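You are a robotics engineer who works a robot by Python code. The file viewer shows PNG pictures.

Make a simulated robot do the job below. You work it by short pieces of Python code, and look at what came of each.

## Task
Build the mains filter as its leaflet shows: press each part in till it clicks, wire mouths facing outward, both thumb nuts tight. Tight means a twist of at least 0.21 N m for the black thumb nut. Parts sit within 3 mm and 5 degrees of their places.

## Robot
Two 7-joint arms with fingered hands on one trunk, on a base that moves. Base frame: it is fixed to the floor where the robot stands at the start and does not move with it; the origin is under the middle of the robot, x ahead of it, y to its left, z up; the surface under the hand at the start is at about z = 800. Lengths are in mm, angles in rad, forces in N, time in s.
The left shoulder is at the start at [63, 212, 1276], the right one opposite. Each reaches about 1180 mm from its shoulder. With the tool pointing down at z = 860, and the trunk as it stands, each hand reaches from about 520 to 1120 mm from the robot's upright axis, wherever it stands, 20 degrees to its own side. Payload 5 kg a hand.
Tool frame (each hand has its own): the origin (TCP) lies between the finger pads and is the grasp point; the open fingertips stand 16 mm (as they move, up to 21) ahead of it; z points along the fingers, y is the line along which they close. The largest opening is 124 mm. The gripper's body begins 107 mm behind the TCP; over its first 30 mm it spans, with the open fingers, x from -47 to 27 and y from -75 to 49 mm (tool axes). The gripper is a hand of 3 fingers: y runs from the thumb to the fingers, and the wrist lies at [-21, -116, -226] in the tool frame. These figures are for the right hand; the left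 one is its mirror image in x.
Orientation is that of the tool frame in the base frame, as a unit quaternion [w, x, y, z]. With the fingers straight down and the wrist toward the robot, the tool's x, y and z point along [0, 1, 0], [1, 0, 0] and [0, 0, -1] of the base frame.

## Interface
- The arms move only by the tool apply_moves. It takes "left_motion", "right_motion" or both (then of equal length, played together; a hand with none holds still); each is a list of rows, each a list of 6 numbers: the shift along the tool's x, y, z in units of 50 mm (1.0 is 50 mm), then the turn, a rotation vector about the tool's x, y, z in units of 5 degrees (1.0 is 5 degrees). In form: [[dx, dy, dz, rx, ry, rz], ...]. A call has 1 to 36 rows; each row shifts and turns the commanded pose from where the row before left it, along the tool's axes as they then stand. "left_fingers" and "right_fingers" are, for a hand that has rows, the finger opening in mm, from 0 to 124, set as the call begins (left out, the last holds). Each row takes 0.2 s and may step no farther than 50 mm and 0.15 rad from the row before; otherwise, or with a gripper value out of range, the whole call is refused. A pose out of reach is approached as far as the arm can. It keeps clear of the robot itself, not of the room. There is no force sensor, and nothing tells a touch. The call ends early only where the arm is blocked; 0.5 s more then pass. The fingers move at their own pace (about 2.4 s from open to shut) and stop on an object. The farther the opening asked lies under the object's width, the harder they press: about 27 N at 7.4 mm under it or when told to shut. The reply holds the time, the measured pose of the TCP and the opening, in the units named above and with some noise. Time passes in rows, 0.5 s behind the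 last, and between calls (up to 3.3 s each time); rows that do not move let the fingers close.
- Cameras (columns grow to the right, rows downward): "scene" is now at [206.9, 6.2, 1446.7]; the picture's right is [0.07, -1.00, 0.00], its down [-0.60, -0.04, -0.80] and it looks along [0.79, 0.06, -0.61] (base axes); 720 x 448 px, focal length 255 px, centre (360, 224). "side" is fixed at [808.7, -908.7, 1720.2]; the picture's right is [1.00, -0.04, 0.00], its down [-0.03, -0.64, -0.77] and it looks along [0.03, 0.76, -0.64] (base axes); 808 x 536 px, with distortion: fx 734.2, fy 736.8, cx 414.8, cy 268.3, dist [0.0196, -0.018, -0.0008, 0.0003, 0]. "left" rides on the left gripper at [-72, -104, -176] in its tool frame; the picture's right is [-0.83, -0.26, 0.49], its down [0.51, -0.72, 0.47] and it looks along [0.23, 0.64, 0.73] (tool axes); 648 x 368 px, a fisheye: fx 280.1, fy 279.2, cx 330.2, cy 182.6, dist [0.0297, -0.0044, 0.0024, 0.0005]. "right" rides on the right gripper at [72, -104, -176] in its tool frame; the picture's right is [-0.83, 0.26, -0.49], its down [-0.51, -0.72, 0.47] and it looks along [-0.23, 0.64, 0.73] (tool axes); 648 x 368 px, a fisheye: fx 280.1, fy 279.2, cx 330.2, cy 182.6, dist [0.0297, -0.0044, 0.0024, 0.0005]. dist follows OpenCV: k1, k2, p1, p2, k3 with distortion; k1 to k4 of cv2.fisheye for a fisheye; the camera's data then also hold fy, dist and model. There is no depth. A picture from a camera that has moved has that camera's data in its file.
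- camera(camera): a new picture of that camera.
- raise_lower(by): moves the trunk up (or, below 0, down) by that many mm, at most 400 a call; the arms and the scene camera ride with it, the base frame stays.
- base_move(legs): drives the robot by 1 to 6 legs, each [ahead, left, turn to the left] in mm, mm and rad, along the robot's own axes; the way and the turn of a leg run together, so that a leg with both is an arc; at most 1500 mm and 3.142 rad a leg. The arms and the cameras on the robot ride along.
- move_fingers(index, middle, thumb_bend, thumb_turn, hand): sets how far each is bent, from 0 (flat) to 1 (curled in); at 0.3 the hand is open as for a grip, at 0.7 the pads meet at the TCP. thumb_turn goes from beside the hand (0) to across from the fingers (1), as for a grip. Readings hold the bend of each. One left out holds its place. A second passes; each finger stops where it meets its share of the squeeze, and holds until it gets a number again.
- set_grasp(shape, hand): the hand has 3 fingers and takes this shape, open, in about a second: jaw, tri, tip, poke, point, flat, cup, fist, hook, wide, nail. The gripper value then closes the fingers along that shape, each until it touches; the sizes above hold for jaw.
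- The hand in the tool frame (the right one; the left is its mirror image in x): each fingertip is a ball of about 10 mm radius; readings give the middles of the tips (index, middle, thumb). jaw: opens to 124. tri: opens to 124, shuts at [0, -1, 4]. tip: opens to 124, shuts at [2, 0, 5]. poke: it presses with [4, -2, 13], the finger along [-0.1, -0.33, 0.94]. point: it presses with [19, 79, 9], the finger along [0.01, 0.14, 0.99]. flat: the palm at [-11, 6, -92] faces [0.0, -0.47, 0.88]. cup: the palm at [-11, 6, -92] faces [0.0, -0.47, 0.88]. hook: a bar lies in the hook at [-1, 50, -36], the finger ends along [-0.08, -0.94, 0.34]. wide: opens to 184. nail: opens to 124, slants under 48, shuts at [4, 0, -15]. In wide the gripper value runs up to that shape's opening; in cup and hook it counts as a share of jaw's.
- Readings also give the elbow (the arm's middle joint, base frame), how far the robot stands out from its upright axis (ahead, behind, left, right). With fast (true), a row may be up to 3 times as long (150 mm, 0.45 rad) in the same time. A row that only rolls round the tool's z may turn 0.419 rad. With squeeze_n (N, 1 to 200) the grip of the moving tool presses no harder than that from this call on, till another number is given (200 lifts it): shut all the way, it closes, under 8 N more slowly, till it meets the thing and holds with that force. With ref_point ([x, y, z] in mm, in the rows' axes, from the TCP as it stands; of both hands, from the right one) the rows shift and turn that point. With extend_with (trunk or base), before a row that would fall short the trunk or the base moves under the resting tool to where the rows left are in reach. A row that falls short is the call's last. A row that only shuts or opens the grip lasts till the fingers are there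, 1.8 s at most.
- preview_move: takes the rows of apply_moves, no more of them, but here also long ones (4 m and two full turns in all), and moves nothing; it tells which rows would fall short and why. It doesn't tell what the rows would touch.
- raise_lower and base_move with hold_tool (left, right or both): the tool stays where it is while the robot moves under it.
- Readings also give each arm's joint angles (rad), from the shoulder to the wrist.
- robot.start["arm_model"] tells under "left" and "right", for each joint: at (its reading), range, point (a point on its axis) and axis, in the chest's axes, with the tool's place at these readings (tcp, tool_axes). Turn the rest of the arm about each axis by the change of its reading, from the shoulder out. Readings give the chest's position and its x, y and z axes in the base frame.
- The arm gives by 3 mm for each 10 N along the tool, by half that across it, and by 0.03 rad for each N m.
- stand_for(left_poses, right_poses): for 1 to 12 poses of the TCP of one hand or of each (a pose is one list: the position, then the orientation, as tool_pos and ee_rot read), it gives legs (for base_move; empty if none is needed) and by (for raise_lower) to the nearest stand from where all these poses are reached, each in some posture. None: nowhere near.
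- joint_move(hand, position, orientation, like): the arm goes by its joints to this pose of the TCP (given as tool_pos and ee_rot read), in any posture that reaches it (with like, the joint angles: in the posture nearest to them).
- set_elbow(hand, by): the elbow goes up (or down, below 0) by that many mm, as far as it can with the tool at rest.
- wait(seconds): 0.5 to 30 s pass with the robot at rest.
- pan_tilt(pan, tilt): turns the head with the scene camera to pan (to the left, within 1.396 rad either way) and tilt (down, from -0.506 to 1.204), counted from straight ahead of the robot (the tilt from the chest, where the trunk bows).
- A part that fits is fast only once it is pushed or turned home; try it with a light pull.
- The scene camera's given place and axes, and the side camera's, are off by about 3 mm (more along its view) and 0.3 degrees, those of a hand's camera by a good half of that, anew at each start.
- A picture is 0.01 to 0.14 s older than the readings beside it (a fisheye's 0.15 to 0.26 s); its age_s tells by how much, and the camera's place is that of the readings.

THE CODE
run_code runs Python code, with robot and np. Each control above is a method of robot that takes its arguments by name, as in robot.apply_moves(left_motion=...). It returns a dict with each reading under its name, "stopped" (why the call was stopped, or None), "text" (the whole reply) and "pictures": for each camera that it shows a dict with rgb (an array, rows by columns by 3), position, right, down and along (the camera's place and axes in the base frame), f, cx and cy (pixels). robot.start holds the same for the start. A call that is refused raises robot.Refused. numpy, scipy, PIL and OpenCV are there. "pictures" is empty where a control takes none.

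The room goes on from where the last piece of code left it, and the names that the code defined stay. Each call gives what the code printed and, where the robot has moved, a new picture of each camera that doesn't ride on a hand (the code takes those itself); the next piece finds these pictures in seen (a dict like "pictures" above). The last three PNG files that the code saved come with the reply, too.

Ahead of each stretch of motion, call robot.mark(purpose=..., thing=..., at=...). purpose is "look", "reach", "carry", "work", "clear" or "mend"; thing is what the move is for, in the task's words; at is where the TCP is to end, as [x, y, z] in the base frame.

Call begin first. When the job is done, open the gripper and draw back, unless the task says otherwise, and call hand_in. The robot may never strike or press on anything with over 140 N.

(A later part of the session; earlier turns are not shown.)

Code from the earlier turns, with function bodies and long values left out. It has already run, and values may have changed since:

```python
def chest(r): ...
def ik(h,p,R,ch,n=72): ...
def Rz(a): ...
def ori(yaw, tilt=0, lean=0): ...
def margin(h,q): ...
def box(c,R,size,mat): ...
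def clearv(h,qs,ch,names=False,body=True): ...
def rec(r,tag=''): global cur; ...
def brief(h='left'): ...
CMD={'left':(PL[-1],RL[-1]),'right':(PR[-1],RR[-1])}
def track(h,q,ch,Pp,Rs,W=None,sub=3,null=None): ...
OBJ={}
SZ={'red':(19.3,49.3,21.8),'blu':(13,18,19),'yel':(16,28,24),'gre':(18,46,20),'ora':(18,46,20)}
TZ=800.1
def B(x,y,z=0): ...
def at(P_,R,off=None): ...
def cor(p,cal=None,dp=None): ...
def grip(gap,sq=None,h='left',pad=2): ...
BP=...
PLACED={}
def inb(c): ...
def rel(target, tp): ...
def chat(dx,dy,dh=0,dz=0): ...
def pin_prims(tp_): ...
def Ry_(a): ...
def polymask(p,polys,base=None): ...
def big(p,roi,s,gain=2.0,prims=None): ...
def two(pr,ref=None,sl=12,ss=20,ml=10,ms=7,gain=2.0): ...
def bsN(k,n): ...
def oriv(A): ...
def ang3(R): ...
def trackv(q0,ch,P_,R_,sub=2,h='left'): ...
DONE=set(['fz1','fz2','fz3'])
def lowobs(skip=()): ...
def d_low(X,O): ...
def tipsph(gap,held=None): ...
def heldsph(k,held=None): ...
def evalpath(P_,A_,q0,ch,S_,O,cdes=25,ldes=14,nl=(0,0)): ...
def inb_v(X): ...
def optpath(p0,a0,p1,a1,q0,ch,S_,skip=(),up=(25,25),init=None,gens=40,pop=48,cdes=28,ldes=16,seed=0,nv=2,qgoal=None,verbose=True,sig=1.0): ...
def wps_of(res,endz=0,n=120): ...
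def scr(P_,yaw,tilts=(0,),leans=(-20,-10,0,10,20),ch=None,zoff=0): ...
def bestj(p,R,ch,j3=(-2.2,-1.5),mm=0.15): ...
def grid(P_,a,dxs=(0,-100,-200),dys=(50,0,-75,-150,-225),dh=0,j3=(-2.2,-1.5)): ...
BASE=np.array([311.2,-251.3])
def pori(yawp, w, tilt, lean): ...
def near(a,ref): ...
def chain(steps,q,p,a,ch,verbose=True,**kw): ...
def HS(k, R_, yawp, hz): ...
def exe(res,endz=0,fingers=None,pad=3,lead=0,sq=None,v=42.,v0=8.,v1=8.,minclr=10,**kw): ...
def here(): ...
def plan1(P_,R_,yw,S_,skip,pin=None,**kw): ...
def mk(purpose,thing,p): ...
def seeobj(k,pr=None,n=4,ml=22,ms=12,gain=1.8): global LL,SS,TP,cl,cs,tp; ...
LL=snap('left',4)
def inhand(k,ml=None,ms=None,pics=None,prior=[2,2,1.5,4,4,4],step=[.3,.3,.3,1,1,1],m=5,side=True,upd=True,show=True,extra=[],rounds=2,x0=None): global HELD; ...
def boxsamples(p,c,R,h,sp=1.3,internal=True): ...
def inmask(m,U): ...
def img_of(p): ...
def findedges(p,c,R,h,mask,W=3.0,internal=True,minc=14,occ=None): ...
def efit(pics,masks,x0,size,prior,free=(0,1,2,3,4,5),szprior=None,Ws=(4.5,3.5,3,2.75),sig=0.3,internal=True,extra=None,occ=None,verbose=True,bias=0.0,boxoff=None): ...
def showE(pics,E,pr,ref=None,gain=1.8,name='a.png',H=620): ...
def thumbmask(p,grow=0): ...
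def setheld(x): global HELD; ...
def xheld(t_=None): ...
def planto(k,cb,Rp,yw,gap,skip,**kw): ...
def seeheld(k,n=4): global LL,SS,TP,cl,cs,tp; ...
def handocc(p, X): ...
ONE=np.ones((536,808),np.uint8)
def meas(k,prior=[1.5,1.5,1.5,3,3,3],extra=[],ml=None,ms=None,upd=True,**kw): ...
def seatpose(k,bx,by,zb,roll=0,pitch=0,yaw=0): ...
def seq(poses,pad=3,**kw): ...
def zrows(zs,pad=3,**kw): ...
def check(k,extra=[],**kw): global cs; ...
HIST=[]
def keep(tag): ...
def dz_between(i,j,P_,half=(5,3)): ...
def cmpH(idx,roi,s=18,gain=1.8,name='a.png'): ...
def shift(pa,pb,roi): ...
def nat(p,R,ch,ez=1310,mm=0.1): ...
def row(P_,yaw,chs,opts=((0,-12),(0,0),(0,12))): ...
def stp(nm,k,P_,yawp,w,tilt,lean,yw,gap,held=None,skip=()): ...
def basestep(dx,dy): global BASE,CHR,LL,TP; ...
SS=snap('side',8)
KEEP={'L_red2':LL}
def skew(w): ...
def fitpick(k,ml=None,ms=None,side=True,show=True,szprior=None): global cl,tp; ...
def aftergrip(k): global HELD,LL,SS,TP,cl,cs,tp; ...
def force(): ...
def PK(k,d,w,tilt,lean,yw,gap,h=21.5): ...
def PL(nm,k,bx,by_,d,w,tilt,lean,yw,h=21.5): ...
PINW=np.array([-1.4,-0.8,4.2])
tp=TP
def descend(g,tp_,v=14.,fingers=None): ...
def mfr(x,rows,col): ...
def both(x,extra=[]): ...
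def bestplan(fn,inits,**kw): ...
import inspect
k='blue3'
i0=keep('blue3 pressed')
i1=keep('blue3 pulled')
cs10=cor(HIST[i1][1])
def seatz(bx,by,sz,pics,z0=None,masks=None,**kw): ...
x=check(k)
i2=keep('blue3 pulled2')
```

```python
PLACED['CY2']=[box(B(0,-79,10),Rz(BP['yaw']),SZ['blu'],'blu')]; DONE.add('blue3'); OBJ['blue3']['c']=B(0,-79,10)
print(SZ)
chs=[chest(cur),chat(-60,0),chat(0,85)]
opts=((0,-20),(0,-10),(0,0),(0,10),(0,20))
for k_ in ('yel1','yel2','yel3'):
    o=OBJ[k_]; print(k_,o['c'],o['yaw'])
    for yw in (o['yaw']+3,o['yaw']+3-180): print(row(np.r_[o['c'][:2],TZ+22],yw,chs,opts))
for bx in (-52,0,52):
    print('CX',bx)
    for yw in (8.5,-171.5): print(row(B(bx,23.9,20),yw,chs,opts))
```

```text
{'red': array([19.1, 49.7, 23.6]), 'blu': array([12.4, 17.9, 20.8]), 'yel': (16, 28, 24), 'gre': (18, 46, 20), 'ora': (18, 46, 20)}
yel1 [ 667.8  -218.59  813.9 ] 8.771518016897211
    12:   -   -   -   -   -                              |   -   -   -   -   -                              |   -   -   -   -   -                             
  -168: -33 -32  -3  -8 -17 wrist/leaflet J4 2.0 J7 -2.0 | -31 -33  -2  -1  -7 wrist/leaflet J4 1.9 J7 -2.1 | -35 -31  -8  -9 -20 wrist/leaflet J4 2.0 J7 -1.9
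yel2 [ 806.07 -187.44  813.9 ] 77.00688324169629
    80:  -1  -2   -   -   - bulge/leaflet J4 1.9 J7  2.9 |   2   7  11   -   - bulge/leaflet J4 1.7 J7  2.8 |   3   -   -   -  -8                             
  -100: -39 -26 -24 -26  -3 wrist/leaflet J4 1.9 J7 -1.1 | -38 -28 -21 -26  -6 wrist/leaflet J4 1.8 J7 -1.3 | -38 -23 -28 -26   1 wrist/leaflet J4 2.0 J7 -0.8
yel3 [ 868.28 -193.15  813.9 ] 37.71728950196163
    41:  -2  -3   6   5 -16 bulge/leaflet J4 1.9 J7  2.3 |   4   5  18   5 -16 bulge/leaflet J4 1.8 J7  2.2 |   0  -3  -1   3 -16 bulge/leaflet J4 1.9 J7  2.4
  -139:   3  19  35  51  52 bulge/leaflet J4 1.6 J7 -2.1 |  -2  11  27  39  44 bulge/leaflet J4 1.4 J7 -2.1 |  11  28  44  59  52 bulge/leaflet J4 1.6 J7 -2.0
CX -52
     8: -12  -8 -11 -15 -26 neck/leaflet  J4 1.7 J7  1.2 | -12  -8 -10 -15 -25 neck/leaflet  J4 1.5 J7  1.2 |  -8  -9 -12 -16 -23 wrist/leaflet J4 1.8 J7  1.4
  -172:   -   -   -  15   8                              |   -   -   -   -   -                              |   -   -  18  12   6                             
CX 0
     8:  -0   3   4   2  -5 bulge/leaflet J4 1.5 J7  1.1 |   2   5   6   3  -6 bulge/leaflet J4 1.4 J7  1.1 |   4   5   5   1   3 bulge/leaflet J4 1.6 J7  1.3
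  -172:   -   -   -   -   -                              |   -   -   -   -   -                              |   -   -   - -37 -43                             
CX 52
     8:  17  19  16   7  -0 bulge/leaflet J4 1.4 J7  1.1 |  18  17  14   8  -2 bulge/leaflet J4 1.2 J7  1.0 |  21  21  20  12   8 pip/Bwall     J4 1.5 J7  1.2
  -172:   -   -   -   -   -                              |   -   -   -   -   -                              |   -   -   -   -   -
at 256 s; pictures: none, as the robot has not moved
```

```python
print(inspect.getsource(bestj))
def bj(P_,yaw,tilt,lean,ch,j3=(-2.2,-1.4),mm=0.12):
    p,R=at(P_,ori(yaw,tilt,lean),PINW); qs=ik('left',p,R,ch,120)
    if not len(qs): return None
    qs=qs[(margin('left',qs)>mm)&(qs[:,5]<-0.2)&(qs[:,3]>0.5)&(qs[:,2]>j3[0])&(qs[:,2]<j3[1])&(qs[:,0]>0)]
    if not len(qs): return None
    c,nm=clearv('left',qs,ch,True); i=c.argmax(); return c[i],nm[i],qs[i]
def tab(P_,yaw,bases,tilts=(0,5),leans=(-25,-15,0,15,25)):
    for dx,dy in bases:
        ch=chat(dx,dy); s='  base %4d %4d: '%(dx,dy)
        for t in tilts:
            rr=[bj(P_,yaw,t,l,ch) for l in leans]; s+=' '.join('  -' if r is None else '%3.0f'%r[0] for r in rr)
            b=max([r for r in rr if r],key=lambda r:r[0],default=None); s+=(' %-14s J3 %.1f J4 %.1f J7 %4.1f |'%(b[1],b[2][2],b[2][3],b[2][6]) if b else ' '*38+'|')
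        print(s)
bases=[(0,0),(-80,0),(-160,0),(0,-100),(-80,-100),(0,85)]
for k_,ys in (('yel1',(12,-168)),('yel2',(80,-100)),('yel3',(41,-139))):
    for yw in ys: print(k_,yw); tab(np.r_[OBJ[k_]['c'][:2],TZ+22],yw,bases)
for bx,yw in ((-52,-171.5),(-52,8.5),(0,8.5),(0,-171.5),(52,8.5)): print('CX',bx,yw); tab(B(bx,23.9,20),yw,bases)
```

```text
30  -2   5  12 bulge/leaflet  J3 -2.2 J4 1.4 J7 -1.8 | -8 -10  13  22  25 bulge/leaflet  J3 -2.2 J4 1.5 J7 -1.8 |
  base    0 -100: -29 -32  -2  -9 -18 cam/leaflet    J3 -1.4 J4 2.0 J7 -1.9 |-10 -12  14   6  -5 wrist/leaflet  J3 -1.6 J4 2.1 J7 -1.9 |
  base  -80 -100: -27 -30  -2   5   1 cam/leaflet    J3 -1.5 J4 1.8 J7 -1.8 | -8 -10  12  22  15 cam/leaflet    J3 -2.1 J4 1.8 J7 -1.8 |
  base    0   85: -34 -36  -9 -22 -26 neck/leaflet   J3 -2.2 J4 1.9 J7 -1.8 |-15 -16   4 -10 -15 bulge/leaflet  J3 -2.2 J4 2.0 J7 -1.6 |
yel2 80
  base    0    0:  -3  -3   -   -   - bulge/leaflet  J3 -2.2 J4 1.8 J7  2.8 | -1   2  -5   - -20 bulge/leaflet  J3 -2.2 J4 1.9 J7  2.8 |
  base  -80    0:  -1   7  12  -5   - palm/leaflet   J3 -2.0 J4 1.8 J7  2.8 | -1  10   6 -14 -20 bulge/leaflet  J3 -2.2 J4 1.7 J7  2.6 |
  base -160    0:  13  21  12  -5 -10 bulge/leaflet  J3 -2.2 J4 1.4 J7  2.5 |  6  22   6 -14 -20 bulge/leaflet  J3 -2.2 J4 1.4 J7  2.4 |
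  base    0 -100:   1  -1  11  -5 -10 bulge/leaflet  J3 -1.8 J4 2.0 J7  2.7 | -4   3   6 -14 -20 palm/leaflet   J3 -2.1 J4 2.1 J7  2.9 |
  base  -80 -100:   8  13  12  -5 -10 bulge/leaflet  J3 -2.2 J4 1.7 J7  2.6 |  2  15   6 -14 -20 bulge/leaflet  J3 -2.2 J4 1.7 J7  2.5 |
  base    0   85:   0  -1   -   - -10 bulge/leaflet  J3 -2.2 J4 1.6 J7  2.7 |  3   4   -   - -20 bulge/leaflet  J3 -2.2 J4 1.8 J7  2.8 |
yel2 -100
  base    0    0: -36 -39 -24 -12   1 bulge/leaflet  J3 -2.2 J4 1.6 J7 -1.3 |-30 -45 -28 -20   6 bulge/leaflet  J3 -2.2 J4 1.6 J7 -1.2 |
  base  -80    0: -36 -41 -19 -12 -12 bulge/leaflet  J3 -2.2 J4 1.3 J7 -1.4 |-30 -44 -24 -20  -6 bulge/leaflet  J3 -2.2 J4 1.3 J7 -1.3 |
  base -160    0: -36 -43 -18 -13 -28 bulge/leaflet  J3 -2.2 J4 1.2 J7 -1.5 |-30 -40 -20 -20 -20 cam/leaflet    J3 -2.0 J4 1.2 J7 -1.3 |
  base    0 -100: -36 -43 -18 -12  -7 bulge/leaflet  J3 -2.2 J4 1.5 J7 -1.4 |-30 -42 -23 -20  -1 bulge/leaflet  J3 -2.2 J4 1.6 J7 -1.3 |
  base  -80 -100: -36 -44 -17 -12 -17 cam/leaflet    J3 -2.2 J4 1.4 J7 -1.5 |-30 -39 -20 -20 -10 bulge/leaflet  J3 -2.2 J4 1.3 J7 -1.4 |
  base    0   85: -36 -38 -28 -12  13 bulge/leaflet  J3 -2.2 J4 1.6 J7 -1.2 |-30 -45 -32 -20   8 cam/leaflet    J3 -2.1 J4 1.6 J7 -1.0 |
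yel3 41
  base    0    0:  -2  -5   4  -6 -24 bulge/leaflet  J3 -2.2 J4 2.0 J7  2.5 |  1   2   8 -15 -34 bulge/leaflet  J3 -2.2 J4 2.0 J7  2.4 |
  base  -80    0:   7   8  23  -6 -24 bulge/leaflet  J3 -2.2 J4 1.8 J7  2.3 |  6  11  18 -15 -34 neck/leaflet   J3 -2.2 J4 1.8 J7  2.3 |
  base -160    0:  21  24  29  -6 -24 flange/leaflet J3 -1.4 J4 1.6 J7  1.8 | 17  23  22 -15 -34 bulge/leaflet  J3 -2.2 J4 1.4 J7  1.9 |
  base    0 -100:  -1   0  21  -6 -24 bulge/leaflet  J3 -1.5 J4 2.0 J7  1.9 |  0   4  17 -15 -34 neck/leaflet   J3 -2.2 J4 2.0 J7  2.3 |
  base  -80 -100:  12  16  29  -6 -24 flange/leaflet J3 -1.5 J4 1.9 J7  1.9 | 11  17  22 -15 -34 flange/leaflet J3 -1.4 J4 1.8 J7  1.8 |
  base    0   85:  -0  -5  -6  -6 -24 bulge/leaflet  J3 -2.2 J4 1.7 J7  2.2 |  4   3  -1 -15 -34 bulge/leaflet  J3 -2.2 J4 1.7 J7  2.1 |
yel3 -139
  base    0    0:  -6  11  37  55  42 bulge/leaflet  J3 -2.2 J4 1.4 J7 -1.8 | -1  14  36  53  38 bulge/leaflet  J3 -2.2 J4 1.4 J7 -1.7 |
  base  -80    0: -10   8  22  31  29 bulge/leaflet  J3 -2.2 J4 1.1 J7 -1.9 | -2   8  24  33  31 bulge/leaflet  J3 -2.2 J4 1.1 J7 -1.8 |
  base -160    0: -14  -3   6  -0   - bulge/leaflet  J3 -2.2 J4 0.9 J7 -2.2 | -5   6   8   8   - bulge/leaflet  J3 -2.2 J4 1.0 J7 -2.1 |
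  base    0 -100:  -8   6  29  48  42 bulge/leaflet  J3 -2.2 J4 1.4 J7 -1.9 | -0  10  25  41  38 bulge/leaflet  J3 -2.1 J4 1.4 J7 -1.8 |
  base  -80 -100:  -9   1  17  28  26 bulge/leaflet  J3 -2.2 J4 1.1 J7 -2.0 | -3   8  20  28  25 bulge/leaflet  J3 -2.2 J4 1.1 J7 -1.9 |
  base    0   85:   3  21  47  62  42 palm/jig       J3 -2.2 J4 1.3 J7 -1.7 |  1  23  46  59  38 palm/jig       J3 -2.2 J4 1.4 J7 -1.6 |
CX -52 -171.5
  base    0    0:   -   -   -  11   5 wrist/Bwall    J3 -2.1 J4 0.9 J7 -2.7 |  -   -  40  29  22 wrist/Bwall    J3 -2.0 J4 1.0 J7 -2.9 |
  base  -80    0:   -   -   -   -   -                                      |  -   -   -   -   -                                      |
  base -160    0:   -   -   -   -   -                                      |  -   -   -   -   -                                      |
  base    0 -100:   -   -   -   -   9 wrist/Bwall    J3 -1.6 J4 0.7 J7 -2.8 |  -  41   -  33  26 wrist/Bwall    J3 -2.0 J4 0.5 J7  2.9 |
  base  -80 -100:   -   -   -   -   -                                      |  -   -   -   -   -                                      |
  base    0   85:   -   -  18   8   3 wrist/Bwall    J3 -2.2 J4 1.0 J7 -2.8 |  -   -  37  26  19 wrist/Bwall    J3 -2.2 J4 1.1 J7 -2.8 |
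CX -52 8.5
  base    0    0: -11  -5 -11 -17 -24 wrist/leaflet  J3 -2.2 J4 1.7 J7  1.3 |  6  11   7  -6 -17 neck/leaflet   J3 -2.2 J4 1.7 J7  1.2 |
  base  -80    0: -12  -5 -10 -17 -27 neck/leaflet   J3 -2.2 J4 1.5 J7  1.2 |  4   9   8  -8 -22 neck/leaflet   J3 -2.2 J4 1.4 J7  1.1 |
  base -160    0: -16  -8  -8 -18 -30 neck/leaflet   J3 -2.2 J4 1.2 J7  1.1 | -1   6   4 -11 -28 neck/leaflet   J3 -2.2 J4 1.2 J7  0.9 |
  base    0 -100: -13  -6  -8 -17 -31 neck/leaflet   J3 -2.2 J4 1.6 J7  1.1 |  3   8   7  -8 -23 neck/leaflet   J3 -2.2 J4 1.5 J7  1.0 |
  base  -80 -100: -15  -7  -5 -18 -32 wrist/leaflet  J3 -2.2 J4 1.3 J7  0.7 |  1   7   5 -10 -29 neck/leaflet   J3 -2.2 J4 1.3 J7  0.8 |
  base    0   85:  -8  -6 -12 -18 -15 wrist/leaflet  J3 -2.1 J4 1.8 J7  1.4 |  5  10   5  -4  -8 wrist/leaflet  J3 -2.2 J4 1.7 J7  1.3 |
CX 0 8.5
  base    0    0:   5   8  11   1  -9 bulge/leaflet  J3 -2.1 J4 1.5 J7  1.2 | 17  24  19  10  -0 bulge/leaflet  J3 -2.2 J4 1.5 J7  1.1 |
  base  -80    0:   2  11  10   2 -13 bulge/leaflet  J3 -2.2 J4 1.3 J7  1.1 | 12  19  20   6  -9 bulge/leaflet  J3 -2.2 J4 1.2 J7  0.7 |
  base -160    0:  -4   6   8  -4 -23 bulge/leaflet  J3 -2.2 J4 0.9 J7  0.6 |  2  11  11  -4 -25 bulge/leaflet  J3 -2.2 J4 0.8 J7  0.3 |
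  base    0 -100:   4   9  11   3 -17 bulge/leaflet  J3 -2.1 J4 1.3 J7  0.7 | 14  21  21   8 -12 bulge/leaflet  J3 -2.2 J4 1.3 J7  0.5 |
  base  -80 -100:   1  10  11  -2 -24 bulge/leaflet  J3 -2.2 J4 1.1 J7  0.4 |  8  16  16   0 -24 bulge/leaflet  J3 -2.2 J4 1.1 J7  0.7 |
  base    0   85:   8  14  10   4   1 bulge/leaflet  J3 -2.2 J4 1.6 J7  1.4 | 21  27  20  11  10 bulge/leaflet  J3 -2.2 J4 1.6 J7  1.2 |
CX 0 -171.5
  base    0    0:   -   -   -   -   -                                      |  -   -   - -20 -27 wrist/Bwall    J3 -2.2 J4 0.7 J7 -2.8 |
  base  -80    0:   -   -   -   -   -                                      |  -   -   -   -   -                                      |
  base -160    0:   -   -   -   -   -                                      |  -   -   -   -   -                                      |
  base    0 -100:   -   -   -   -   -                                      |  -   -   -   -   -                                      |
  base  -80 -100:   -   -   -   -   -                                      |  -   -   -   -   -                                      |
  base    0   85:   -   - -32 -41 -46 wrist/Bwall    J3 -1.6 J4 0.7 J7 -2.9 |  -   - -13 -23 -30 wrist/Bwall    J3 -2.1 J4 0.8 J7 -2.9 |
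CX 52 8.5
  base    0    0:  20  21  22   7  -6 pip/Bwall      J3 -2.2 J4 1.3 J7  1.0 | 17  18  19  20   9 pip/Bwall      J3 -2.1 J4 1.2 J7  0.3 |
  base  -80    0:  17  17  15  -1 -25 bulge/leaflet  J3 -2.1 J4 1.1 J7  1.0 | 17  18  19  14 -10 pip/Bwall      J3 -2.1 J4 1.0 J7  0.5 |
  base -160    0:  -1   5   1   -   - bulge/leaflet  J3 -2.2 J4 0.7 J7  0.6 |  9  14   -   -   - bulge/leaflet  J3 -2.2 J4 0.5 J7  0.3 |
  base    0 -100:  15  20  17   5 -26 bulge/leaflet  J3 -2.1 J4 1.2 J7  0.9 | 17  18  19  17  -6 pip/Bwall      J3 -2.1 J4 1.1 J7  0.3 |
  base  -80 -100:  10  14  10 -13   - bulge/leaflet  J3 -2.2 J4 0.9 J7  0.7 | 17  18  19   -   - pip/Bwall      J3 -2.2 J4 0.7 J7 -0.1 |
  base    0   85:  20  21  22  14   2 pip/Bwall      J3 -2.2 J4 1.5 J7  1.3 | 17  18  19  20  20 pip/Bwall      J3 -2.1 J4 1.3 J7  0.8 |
at 256 s; pictures: none, as the robot has not moved
```

```python
bases=[(0,0),(-80,0),(-160,0),(0,-100),(-80,-100),(0,-200),(-80,-200)]
for k_,ys in (('yel1',(12,-168)),):
    for yw in ys: print(k_,yw); tab(np.r_[OBJ[k_]['c'][:2],TZ+22],yw,bases,leans=(-20,-10,0,10,20))
print('yel2'); tab(np.r_[OBJ['yel2']['c'][:2],TZ+22],80,[(-120,0),(-120,-60),(0,-200),(-80,-200),(-40,-150)],leans=(-20,-15,-10,-5,0))
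print(cur['stands out'],BASE)
```

```text
yel1 12
  base    0    0:   -  30   -   -   - pip/leaflet    J3 -1.4 J4 2.4 J7  1.5 | 37  30   -   -   - pip/leaflet    J3 -2.1 J4 2.3 J7  2.0 |
  base  -80    0:  37  30  24  17  11 pip/leaflet    J3 -1.8 J4 2.2 J7  1.7 | 37  30  23  17   9 pip/leaflet    J3 -1.6 J4 2.2 J7  1.6 |
  base -160    0:  37  30  24  17  11 pip/leaflet    J3 -1.5 J4 2.0 J7  1.4 | 37  30  23  17   9 pip/leaflet    J3 -1.4 J4 2.0 J7  1.4 |
  base    0 -100:  37   -   -   -   - pip/leaflet    J3 -1.4 J4 2.4 J7  1.4 | 37   -   -   -   9 pip/leaflet    J3 -1.5 J4 2.4 J7  1.5 |
  base  -80 -100:  37  30  24  17  11 pip/leaflet    J3 -1.4 J4 2.3 J7  1.4 | 37  30  23  17   9 pip/leaflet    J3 -1.4 J4 2.2 J7  1.4 |
  base    0 -200:   -   -   -  17  11 pip/leaflet    J3 -1.8 J4 2.4 J7  1.9 | 37   -  23  17   9 pip/leaflet    J3 -1.5 J4 2.4 J7  1.5 |
  base  -80 -200:  37  30  24  17  11 pip/leaflet    J3 -1.4 J4 2.3 J7  1.4 | 37  30  23  17   9 pip/leaflet    J3 -1.4 J4 2.3 J7  1.4 |
yel1 -168
  base    0    0: -33 -30  -4 -11 -23 neck/leaflet   J3 -2.1 J4 2.0 J7 -1.8 |-14 -12  12   2 -15 bulge/leaflet  J3 -2.2 J4 2.0 J7 -1.7 |
  base  -80    0: -31 -32  -2  -1  -6 cam/leaflet    J3 -2.1 J4 1.7 J7 -1.8 |-11 -12  15  18   5 cam/leaflet    J3 -2.2 J4 1.8 J7 -1.8 |
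  base -160    0: -28 -32  -2  -1  13 bulge/leaflet  J3 -2.2 J4 1.5 J7 -1.9 | -9 -11  13  18  25 bulge/leaflet  J3 -2.2 J4 1.5 J7 -1.8 |
  base    0 -100: -30 -33  -2  -1 -15 cam/leaflet    J3 -1.5 J4 2.0 J7 -1.8 |-10 -12  14  15  -3 bulge/leaflet  J3 -2.2 J4 2.0 J7 -1.7 |
  base  -80 -100: -28 -32  -2  -1   4 bulge/leaflet  J3 -2.2 J4 1.7 J7 -1.8 | -8 -11  12  18  16 cam/leaflet    J3 -1.5 J4 1.8 J7 -1.8 |
  base    0 -200: -27 -31  -2  -1   5 bulge/leaflet  J3 -1.5 J4 1.9 J7 -1.8 | -6 -10  11  18  20 bulge/leaflet  J3 -1.5 J4 2.0 J7 -1.8 |
  base  -80 -200: -25 -30  -2  -1  17 cam/leaflet    J3 -1.5 J4 1.7 J7 -1.9 | -4  -8  10  18  31 cam/leaflet    J3 -1.5 J4 1.8 J7 -1.9 |
yel2
  base -120    0:  10  11  18  20  12 palm/leaflet   J3 -2.1 J4 1.6 J7  2.7 |  6  13  21  15   6 bulge/leaflet  J3 -2.2 J4 1.6 J7  2.6 |
  base -120  -60:  12  18  22  20  12 bulge/leaflet  J3 -2.1 J4 1.6 J7  2.6 | 12  19  24  15   6 palm/leaflet   J3 -2.2 J4 1.6 J7  2.6 |
  base    0 -200:   7   9  17  20  12 palm/leaflet   J3 -1.5 J4 2.0 J7  2.4 |  4  12  21  15   6 bulge/leaflet  J3 -2.2 J4 2.0 J7  2.6 |
  base  -80 -200:  21  25  29  20  12 palm/leaflet   J3 -2.0 J4 1.8 J7  2.5 | 16  25  24  15   6 bulge/leaflet  J3 -2.2 J4 1.7 J7  2.4 |
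  base  -40 -150:   4  10  17  20  12 palm/leaflet   J3 -2.1 J4 1.9 J7  2.7 |  6  13  21  15   6 bulge/leaflet  J3 -2.2 J4 1.9 J7  2.6 |
[773.0, 260.0, 673.0, 770.0] [ 312.5 -336.1]
at 256 s; pictures: none, as the robot has not moved
```

```python
k='yel3'; o=OBJ[k]
for tl,ln in ((3,8),(3,0),(4,14)):
    print(tl,ln); out=chain([PK(k,-180,16,tl,ln,-139,27,h=21),PL('CX3',k,-52,23.9,-180,16,tl,ln,-171.5,h=19)],*here(),gens=40)
```

```text
3 8
yel3       cost 476 len 373 zmax 871 | clr min 24 end 24 low 16 | margin 0.53 J6max -0.99 | qend [ 1.5   0.63 -1.9   1.49  2.03 -1.23 -1.68]
CX3        cost 518 len 438 zmax 877 | clr min 24 end 28 low 14 | margin 0.24 J6max -1.23 | qend [ 1.54  0.74 -1.98  0.95  1.86 -1.64 -2.76]
3 0
yel3       cost 503 len 373 zmax 870 | clr min 12 end 12 low 16 | margin 0.53 J6max -0.99 | qend [ 1.49  0.7  -1.88  1.56  2.02 -1.13 -1.76]
CX3        cost 658 len 439 zmax 876 | clr min 12 end 32 low 14 | margin 0.11 J6max -1.13 | qend [ 1.51  0.77 -1.91  0.92  1.92 -1.65 -2.89]
4 14
yel3       cost 476 len 373 zmax 871 | clr min 26 end 30 low 16 | margin 0.53 J6max -0.99 | qend [ 1.52  0.57 -1.93  1.45  2.03 -1.29 -1.61]
CX3        cost 514 len 438 zmax 874 | clr min 29 end 29 low 14 | margin 0.34 J6max -1.29 | qend [ 1.56  0.73 -2.02  0.99  1.82 -1.62 -2.66]
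at 256 s; pictures: none, as the robot has not moved
```

```python
Rg=pori(o['yaw']-180,16,3,10); Pg=np.r_[o['c'][:2],TZ+21]
res=bestplan(lambda **kw:plan1(Pg,Rg,-139,tipsph(28),(k,'CY2'),pin=PINW,up=(28,30),gens=60,ldes=22,**kw),[None,[30,20,0,0,30,0,0,0,0,0,30,0,0,0]])
mk('reach','yellow capacitor',res['p1'])
exe(res,endz=30,fingers=28,lead=2); YAW=-139
seeobj(k)
```

```text
cost 484 len 382 zmax 874 | clr min 26 end 26 low 22 | margin 0.53 J6max -0.99 | qend [ 1.51  0.61 -1.91  1.47  2.04 -1.25 -1.66]
cost 484 len 382 zmax 874 | clr min 26 end 26 low 22 | margin 0.53 J6max -0.99 | qend [ 1.51  0.61 -1.91  1.47  2.04 -1.25 -1.66]
[[1030.   79.  839.  -79.   -0.   -0.]
 [1024.   66.  873.  -82.   -0.    0.]
 [1008.   26.  873.  -90.    0.    1.]
 [ 992.  -12.  869.  -98.    1.    2.]
 [ 985.  -27.  868. -101.    1.    3.]
 [ 977.  -38.  868. -103.    1.    3.]
 [ 952.  -72.  869. -110.    2.    5.]
 [ 910. -135.  868. -124.    3.    7.]
 [ 875. -187.  862. -136.    4.    9.]]
c [26. 44. 46. 48. 49. 50. 51. 52. 53. 54. 54. 55. 55. 55. 55. 55. 55. 55. 55. 55. 55. 55. 55. 55. 56. 56. 56. 56. 55. 54. 53. 51. 49. 46. 44. 26.]
low [-2. 26. 29. 31. 32. 33. 32. 30. 31. 33. 27. 23. 22. 22. 22. 22. 22. 22. 22. 22. 23. 25. 29. 36. 45. 45. 44. 44. 43. 42. 41. 39. 35. 31. 29.  2.]
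rows 11 minclr 34 bulge/leaflet margin 0.53 dq 0.07 pred [ 1.54  0.63 -1.9   1.52  2.05 -1.28 -1.63]
t 260.4 stop None | left [867.6, -195.7, 855.3] gap 29.4 q [ 1.55  0.62 -1.92  1.52  2.06 -1.27 -1.64] E [723.8, 126.0, 1279.5] clr 44 bulge/leaflet chest [308.3, -339.2, 1372.0]
tool [ 867.77 -195.59  856.91] [-138.18    3.86    9.91] err [-1.13 -0.19  0.17] tips [[-1.6, 24.1, 4.8], [0.0, -25.7, 3.2]] gap 29.4
at 260 s; pictures: scene, side, a.png, b.png
```

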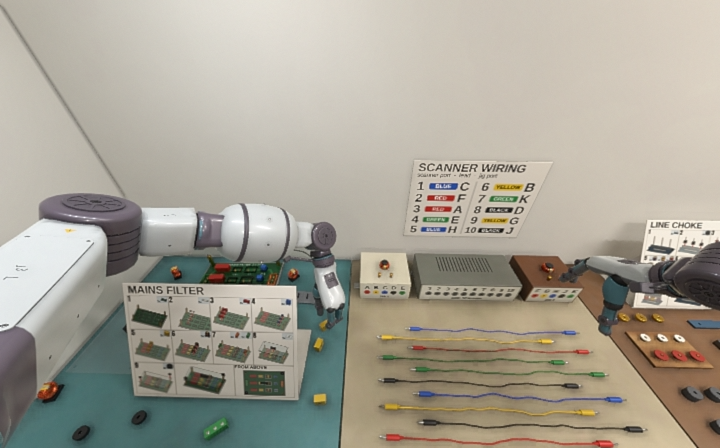

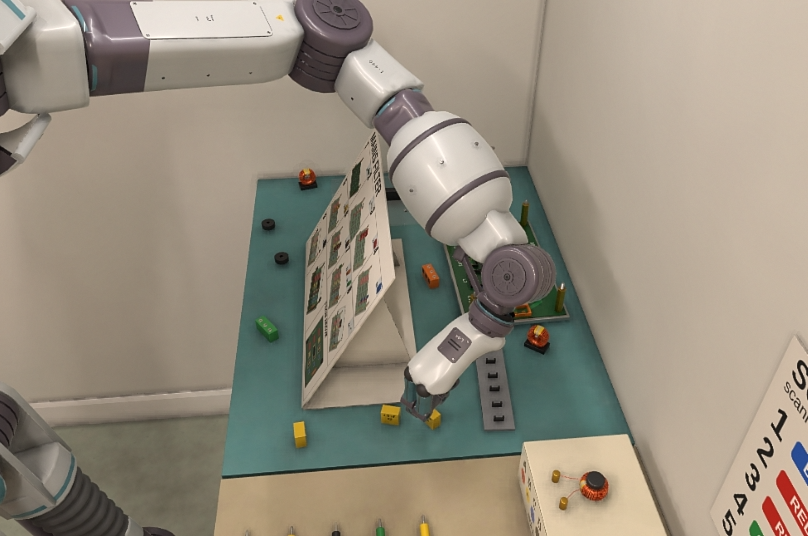

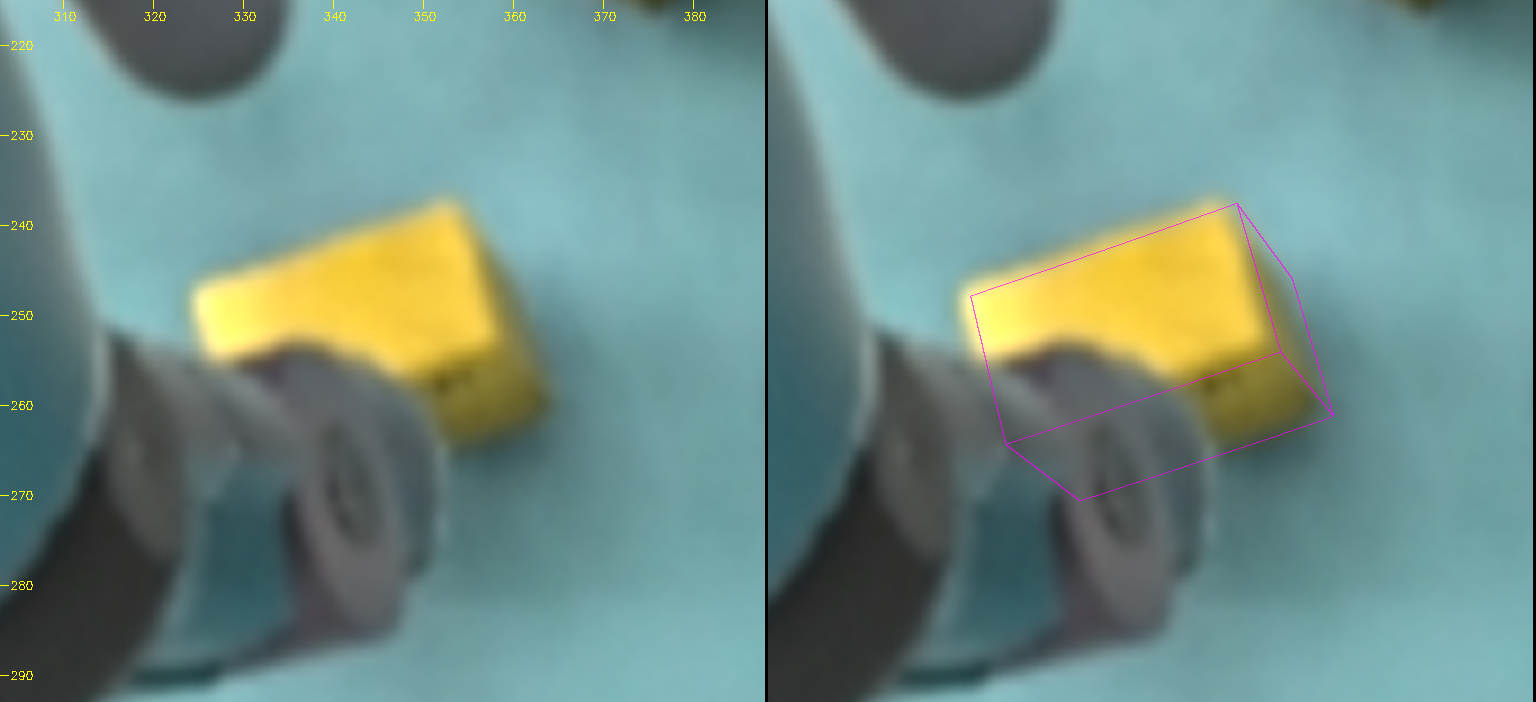

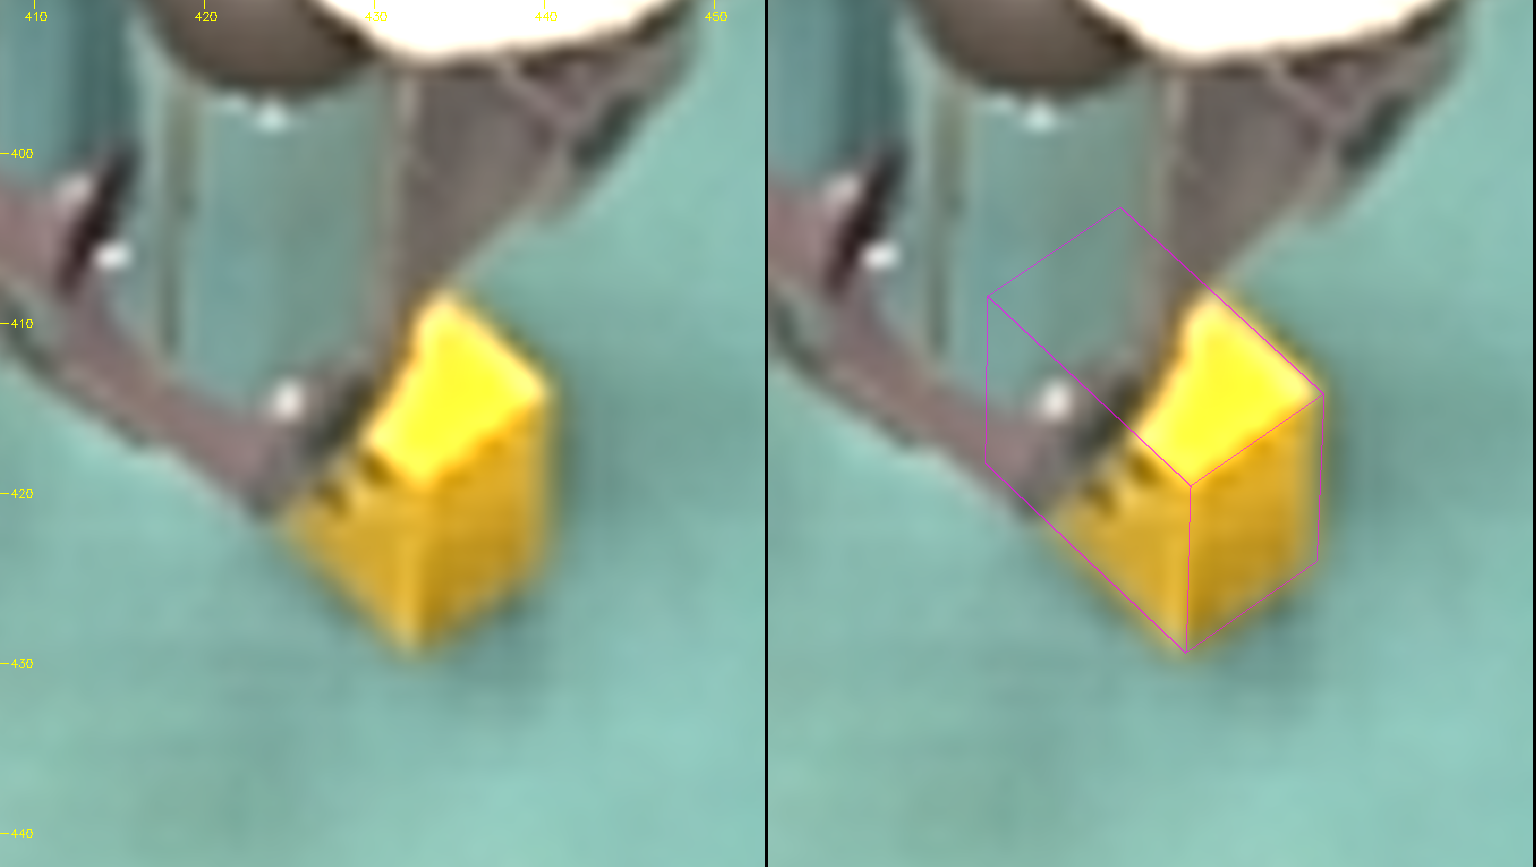

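```python
S0=cor(KEEP['S_blue3'])
for k_ in ('yel1','yel2','yel3'):
    o_=OBJ[k_]; x_,E,sd=efit([S0],[ONE],np.r_[o_['c'][:2],TZ+12,o_['yaw'],0,0],SZ['yel'],[2,2,0.3,3,1,1],free=(0,1,2,3),szprior=2.,verbose=False); print(k_,x_,sd[6:],len(E[0]))
ml=polymask(LL,[[(300,248),(324,253),(336,251),(348,256),(353,264),(355,290),(300,290)]])
ms=polymask(SS,[[(400,390),(440,390),(435,407),(431,414),(428,418),(422,423),(400,423)]])
fitpick(k,ml=ml,ms=ms,szprior=1.5)
```

```text
yel1 [ 667.58 -218.38  813.91    8.25    0.      0.     15.52   28.07   23.82] [0.41 0.74 1.08] 39
yel2 [ 805.15 -187.    813.91   77.73    0.      0.     16.46   26.57   23.27] [0.61 0.64 0.77] 44
yel3 [ 868.04 -193.05  813.9    37.48    0.      0.     15.89   27.8    23.95] [0.49 0.65 0.99] 51
side [ 867.91 -192.95  813.9    37.65] [0.41 0.47 1.87] hand [ 868.1  -194.46  814.19   37.73] [0.28 0.51 1.13 0.86] n 64 [15.53 27.99 23.92]
tool corr [-0.19  1.52 -0.29] yaw 37.71565835847942
at 260 s; pictures: a.png
```

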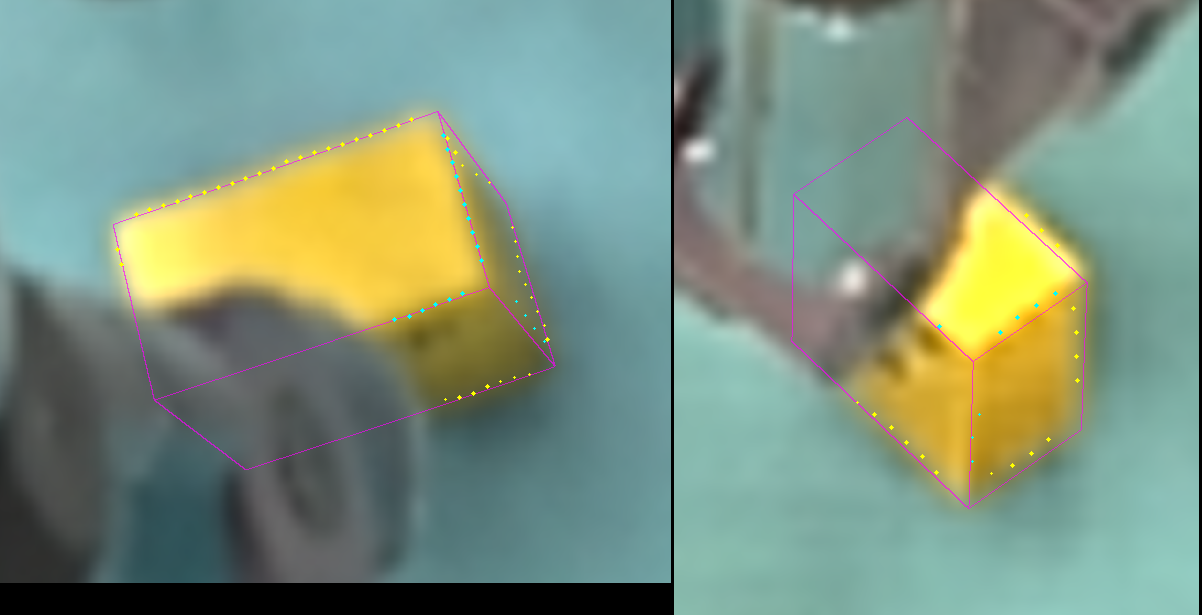

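```python
SZ['yel']=np.array([15.7,28,23.9]); o=OBJ[k]
g=at(np.r_[o['c'][:2],TZ+20.8],pori(o['yaw']-180,15.7,2.5,10),PINW)
mk('reach','yellow capacitor',g[0])
descend(g,tp); grip(0,sq=14,pad=1); brief()
aftergrip(k); x=meas(k)
```

```text
t 263.4 stop None | left [869.0, -197.4, 825.4] gap 11.3 q [ 1.51  0.6  -1.93  1.47  2.06 -1.24 -1.68] E [725.5, 117.1, 1264.1] clr 27 bulge/leaflet chest [308.3, -339.3, 1372.1]
tool [ 869.06 -194.16  827.02] [-137.64    3.38    9.44] vs goal [0.51 1.03 0.47] tips [[-3.3, 12.5, 5.2], [-0.2, -17.1, 3.8]] 11.3
efit [ 868.01 -192.8   812.8    37.03   -0.72    0.91   15.7    28.     23.9 ] 
   d [ 0.1   0.14 -1.1  -0.68 -0.72  0.91  0.    0.    0.  ] sd [0.36 0.57 1.02 1.16 1.91 2.19] n [45, 13] mad [0.26, 0.2]
held [ 0.65  0.71 14.3 ] board [-185.08 -332.88   -2.7 ] [31.83 -0.72  0.91]
at 263 s; pictures: scene, side, a.png
```

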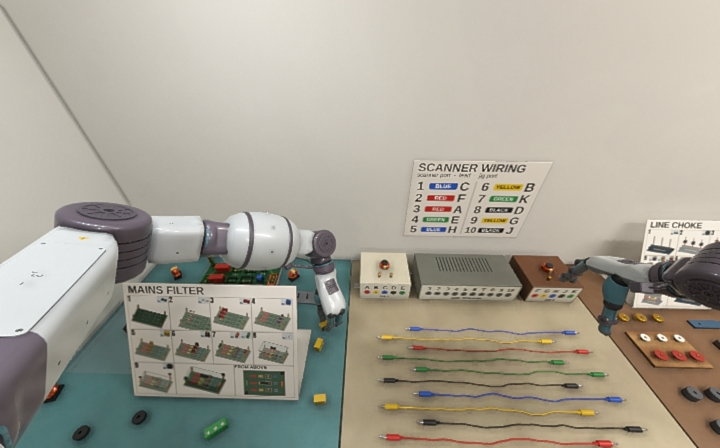

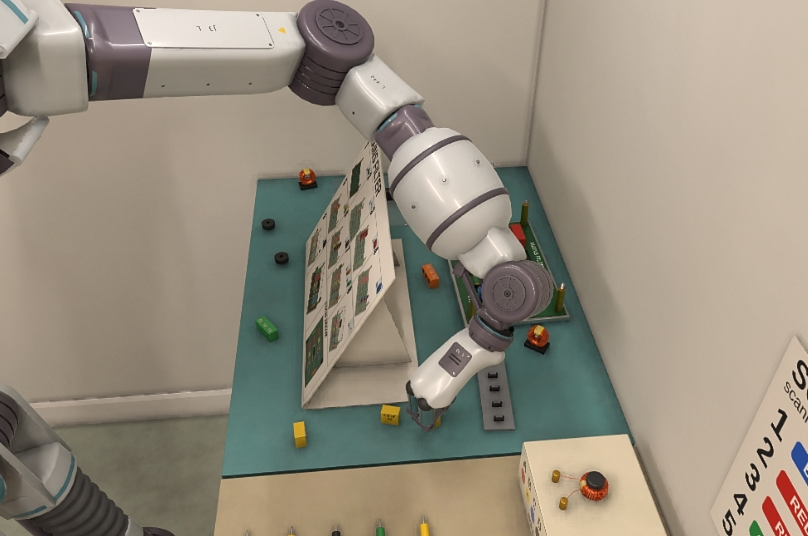

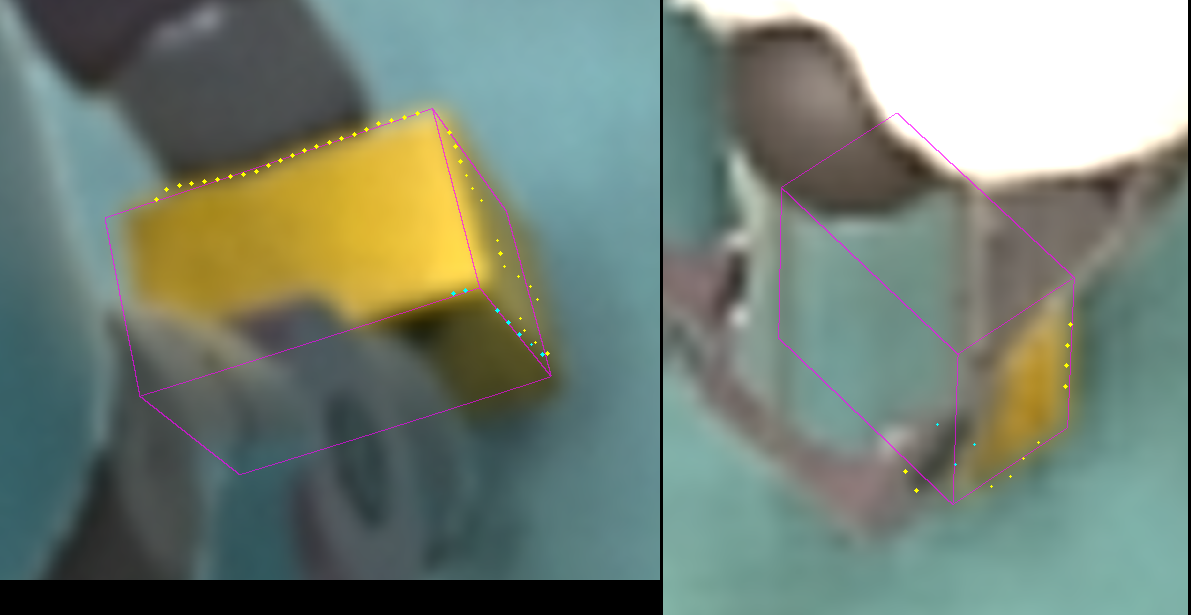

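```python
x[2]=TZ+12; x[4]=0; x[5]=0.4; setheld(x)
cb=B(-52,23.9,12); Rp=Rz(BP['yaw'])
res=bestplan(lambda **kw:planto(k,cb,Rp,-171.5,12,(k,),up=(28,34),gens=60,ldes=20,**kw),[None,[30,20,0,0,30,0,0,0,0,0,30,0,0,0]])
print(res['qs'][-1])
```

```text
held [ 0.46  0.64 13.21] board [-185.08 -332.88   -1.6 ] [31.83  0.    0.4 ]
hand [968.26 172.86 840.62] [-169.47    3.78    9.41]
cost 530 len 452 zmax 883 | clr min 26 end 26 low 20 | margin 0.27 J6max -1.24 | qend [ 1.55  0.73 -2.    0.95  1.87 -1.63 -2.73]
hand [968.26 172.86 840.62] [-169.47    3.78    9.41]
cost 530 len 452 zmax 883 | clr min 26 end 26 low 20 | margin 0.27 J6max -1.24 | qend [ 1.55  0.73 -2.01  0.95  1.87 -1.63 -2.73]
[[ 870. -197.  827. -138.    3.   10.]
 [ 874. -173.  863. -138.    3.   10.]
 [ 887.  -96.  872. -141.    3.   10.]
 [ 899.  -21.  877. -143.    4.   10.]
 [ 902.   11.  879. -143.    4.   10.]
 [ 906.   22.  880. -144.    4.   10.]
 [ 919.   52.  881. -150.    4.   10.]
 [ 944.  112.  883. -160.    4.   10.]
 [ 965.  164.  880. -168.    4.    9.]]
c [28. 45. 47. 49. 52. 54. 57. 50. 43. 37. 33. 35. 40. 45. 51. 55. 58. 60. 62. 64. 67. 71. 72. 74. 69. 64. 58. 51. 46. 40. 35. 31. 28. 26. 26. 26.]
low [ -8.  20.  23.  26.  29.  32.  34.  36.  38.  39.  40.  42.  32.  25.  21.  20.  20.  20.  20.  20.  20.  20.  20.  22.  25.  31.  31.  31.  31.  31.  31.
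  30.  26.  20.  17. -11.]
[ 1.55  0.73 -2.    0.95  1.87 -1.63 -2.73]
at 263 s; pictures: none, as the robot has not moved
```

```python
mk('carry','yellow capacitor',res['p1'])
exe(res,endz=12); YAW=-169.5
x=check(k); both(x)
```

```text
rows 13 minclr 26 wrist/Bwall margin 0.28 dq 0.16 pred [ 1.57  0.75 -2.    0.98  1.87 -1.65 -2.72]
t 266.8 stop None | left [967.7, 173.5, 850.8] gap 11.9 q [ 1.55  0.74 -1.98  0.96  1.86 -1.65 -2.73] E [692.1, 176.0, 1286.1] clr 25 wrist/Bwall chest [308.0, -339.2, 1372.4]
dp [0.22 0.81 0.87 0.03 0.02 0.12] n 16 rms 0.28 max 1.13
tool [969.28 174.16 851.98] [-169.46    3.72    9.25] err [ 1.02  1.29 -0.65] [ 0.   -0.06 -0.16] tips [[-3.3, 12.5, 5.2], [-0.2, -17.1, 3.8]] gap 11.9
part in board [-50.88  25.06  23.35] ang [-0.01 -0.17  0.04]
efit [970.45 177.68 839.14   4.83  -0.01  -6.33  15.7   28.    23.9 ] 
   d [ 1.27  1.85  0.29 -0.37  0.16 -6.37  0.    0.    0.  ] sd [0.21 0.14 0.47 0.84 0.83 0.95] n [62, 15] mad [0.26, 0.13]
board [-49.45  26.79  23.64] [-0.38 -0.01 -6.33]
at 267 s; pictures: scene, side, a.png
```

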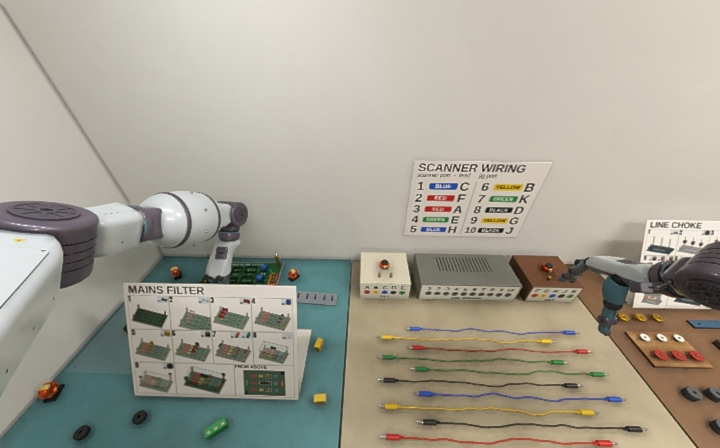

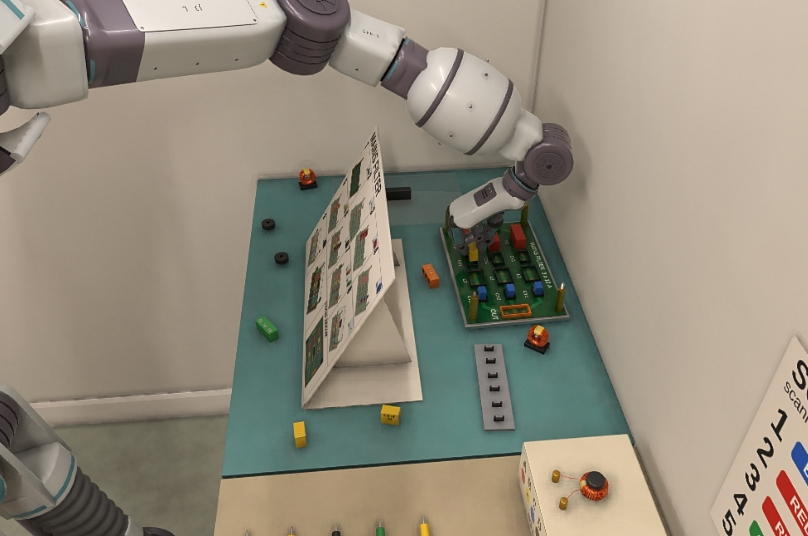

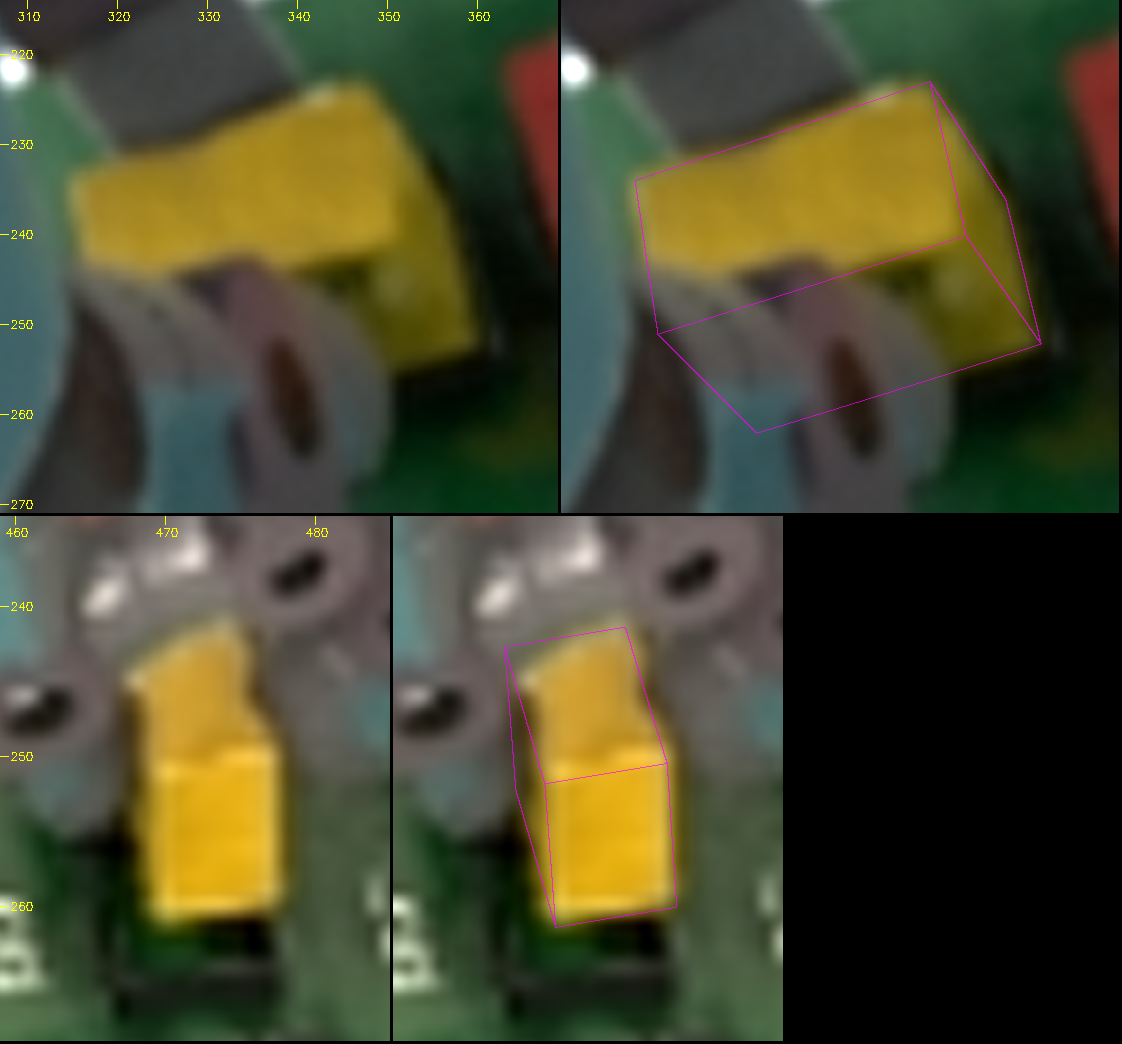

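```python
setheld(x); FREE=(tp[0]-CMD['left'][0])[2]; ch=chest(cur)
for rl in (-6,-4,-3,-2,0):
    for zb in (6,-2):
        G=seatpose(k,-52,23.9,zb,roll=rl); t=rel(G,tp)
        qs=track('left',cur['left_joint angles'],ch,np.array([t[0]]*3),np.array([t[1]]*3)); c,nm=clearv('left',qs,ch,True); print(rl,zb,ang3(G[1]),c[-1].round(0),nm[-1],qs[-1])
```

```text
held [-1.13 -0.96 13.28] board [-49.45  26.79  23.64] [-0.38 -0.01 -6.33]
-6 6 [-169.09    3.4     9.28] 28.0 wrist/Bwall [ 1.55  0.75 -1.98  0.97  1.86 -1.65 -2.71]
-6 -2 [-169.09    3.4     9.28] 28.0 wrist/Bwall [ 1.54  0.74 -1.98  0.96  1.86 -1.64 -2.72]
-4 6 [-169.1     1.41    9.48] 20.0 wrist/Bwall [ 1.54  0.72 -1.98  0.92  1.87 -1.69 -2.74]
-4 -2 [-169.1     1.41    9.48] 20.0 wrist/Bwall [ 1.53  0.71 -1.98  0.91  1.87 -1.68 -2.75]
-3 6 [-169.1     0.41    9.58] 16.0 wrist/Bwall [ 1.53  0.71 -1.98  0.9   1.88 -1.71 -2.75]
-3 -2 [-169.1     0.41    9.58] 16.0 wrist/Bwall [ 1.52  0.7  -1.98  0.88  1.88 -1.7  -2.76]
-2 6 [-169.1    -0.58    9.68] 12.0 wrist/Bwall [ 1.53  0.69 -1.98  0.87  1.89 -1.73 -2.77]
-2 -2 [-169.1    -0.58    9.68] 12.0 wrist/Bwall [ 1.52  0.68 -1.98  0.85  1.89 -1.72 -2.78]
0 6 [-169.09   -2.57    9.88] 4.0 wrist/Bwall [ 1.52  0.66 -1.99  0.81  1.9  -1.76 -2.8 ]
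0 -2 [-169.09   -2.57    9.88] 4.0 wrist/Bwall [ 1.51  0.65 -1.99  0.79  1.9  -1.76 -2.81]
at 267 s; pictures: none, as the robot has not moved
```

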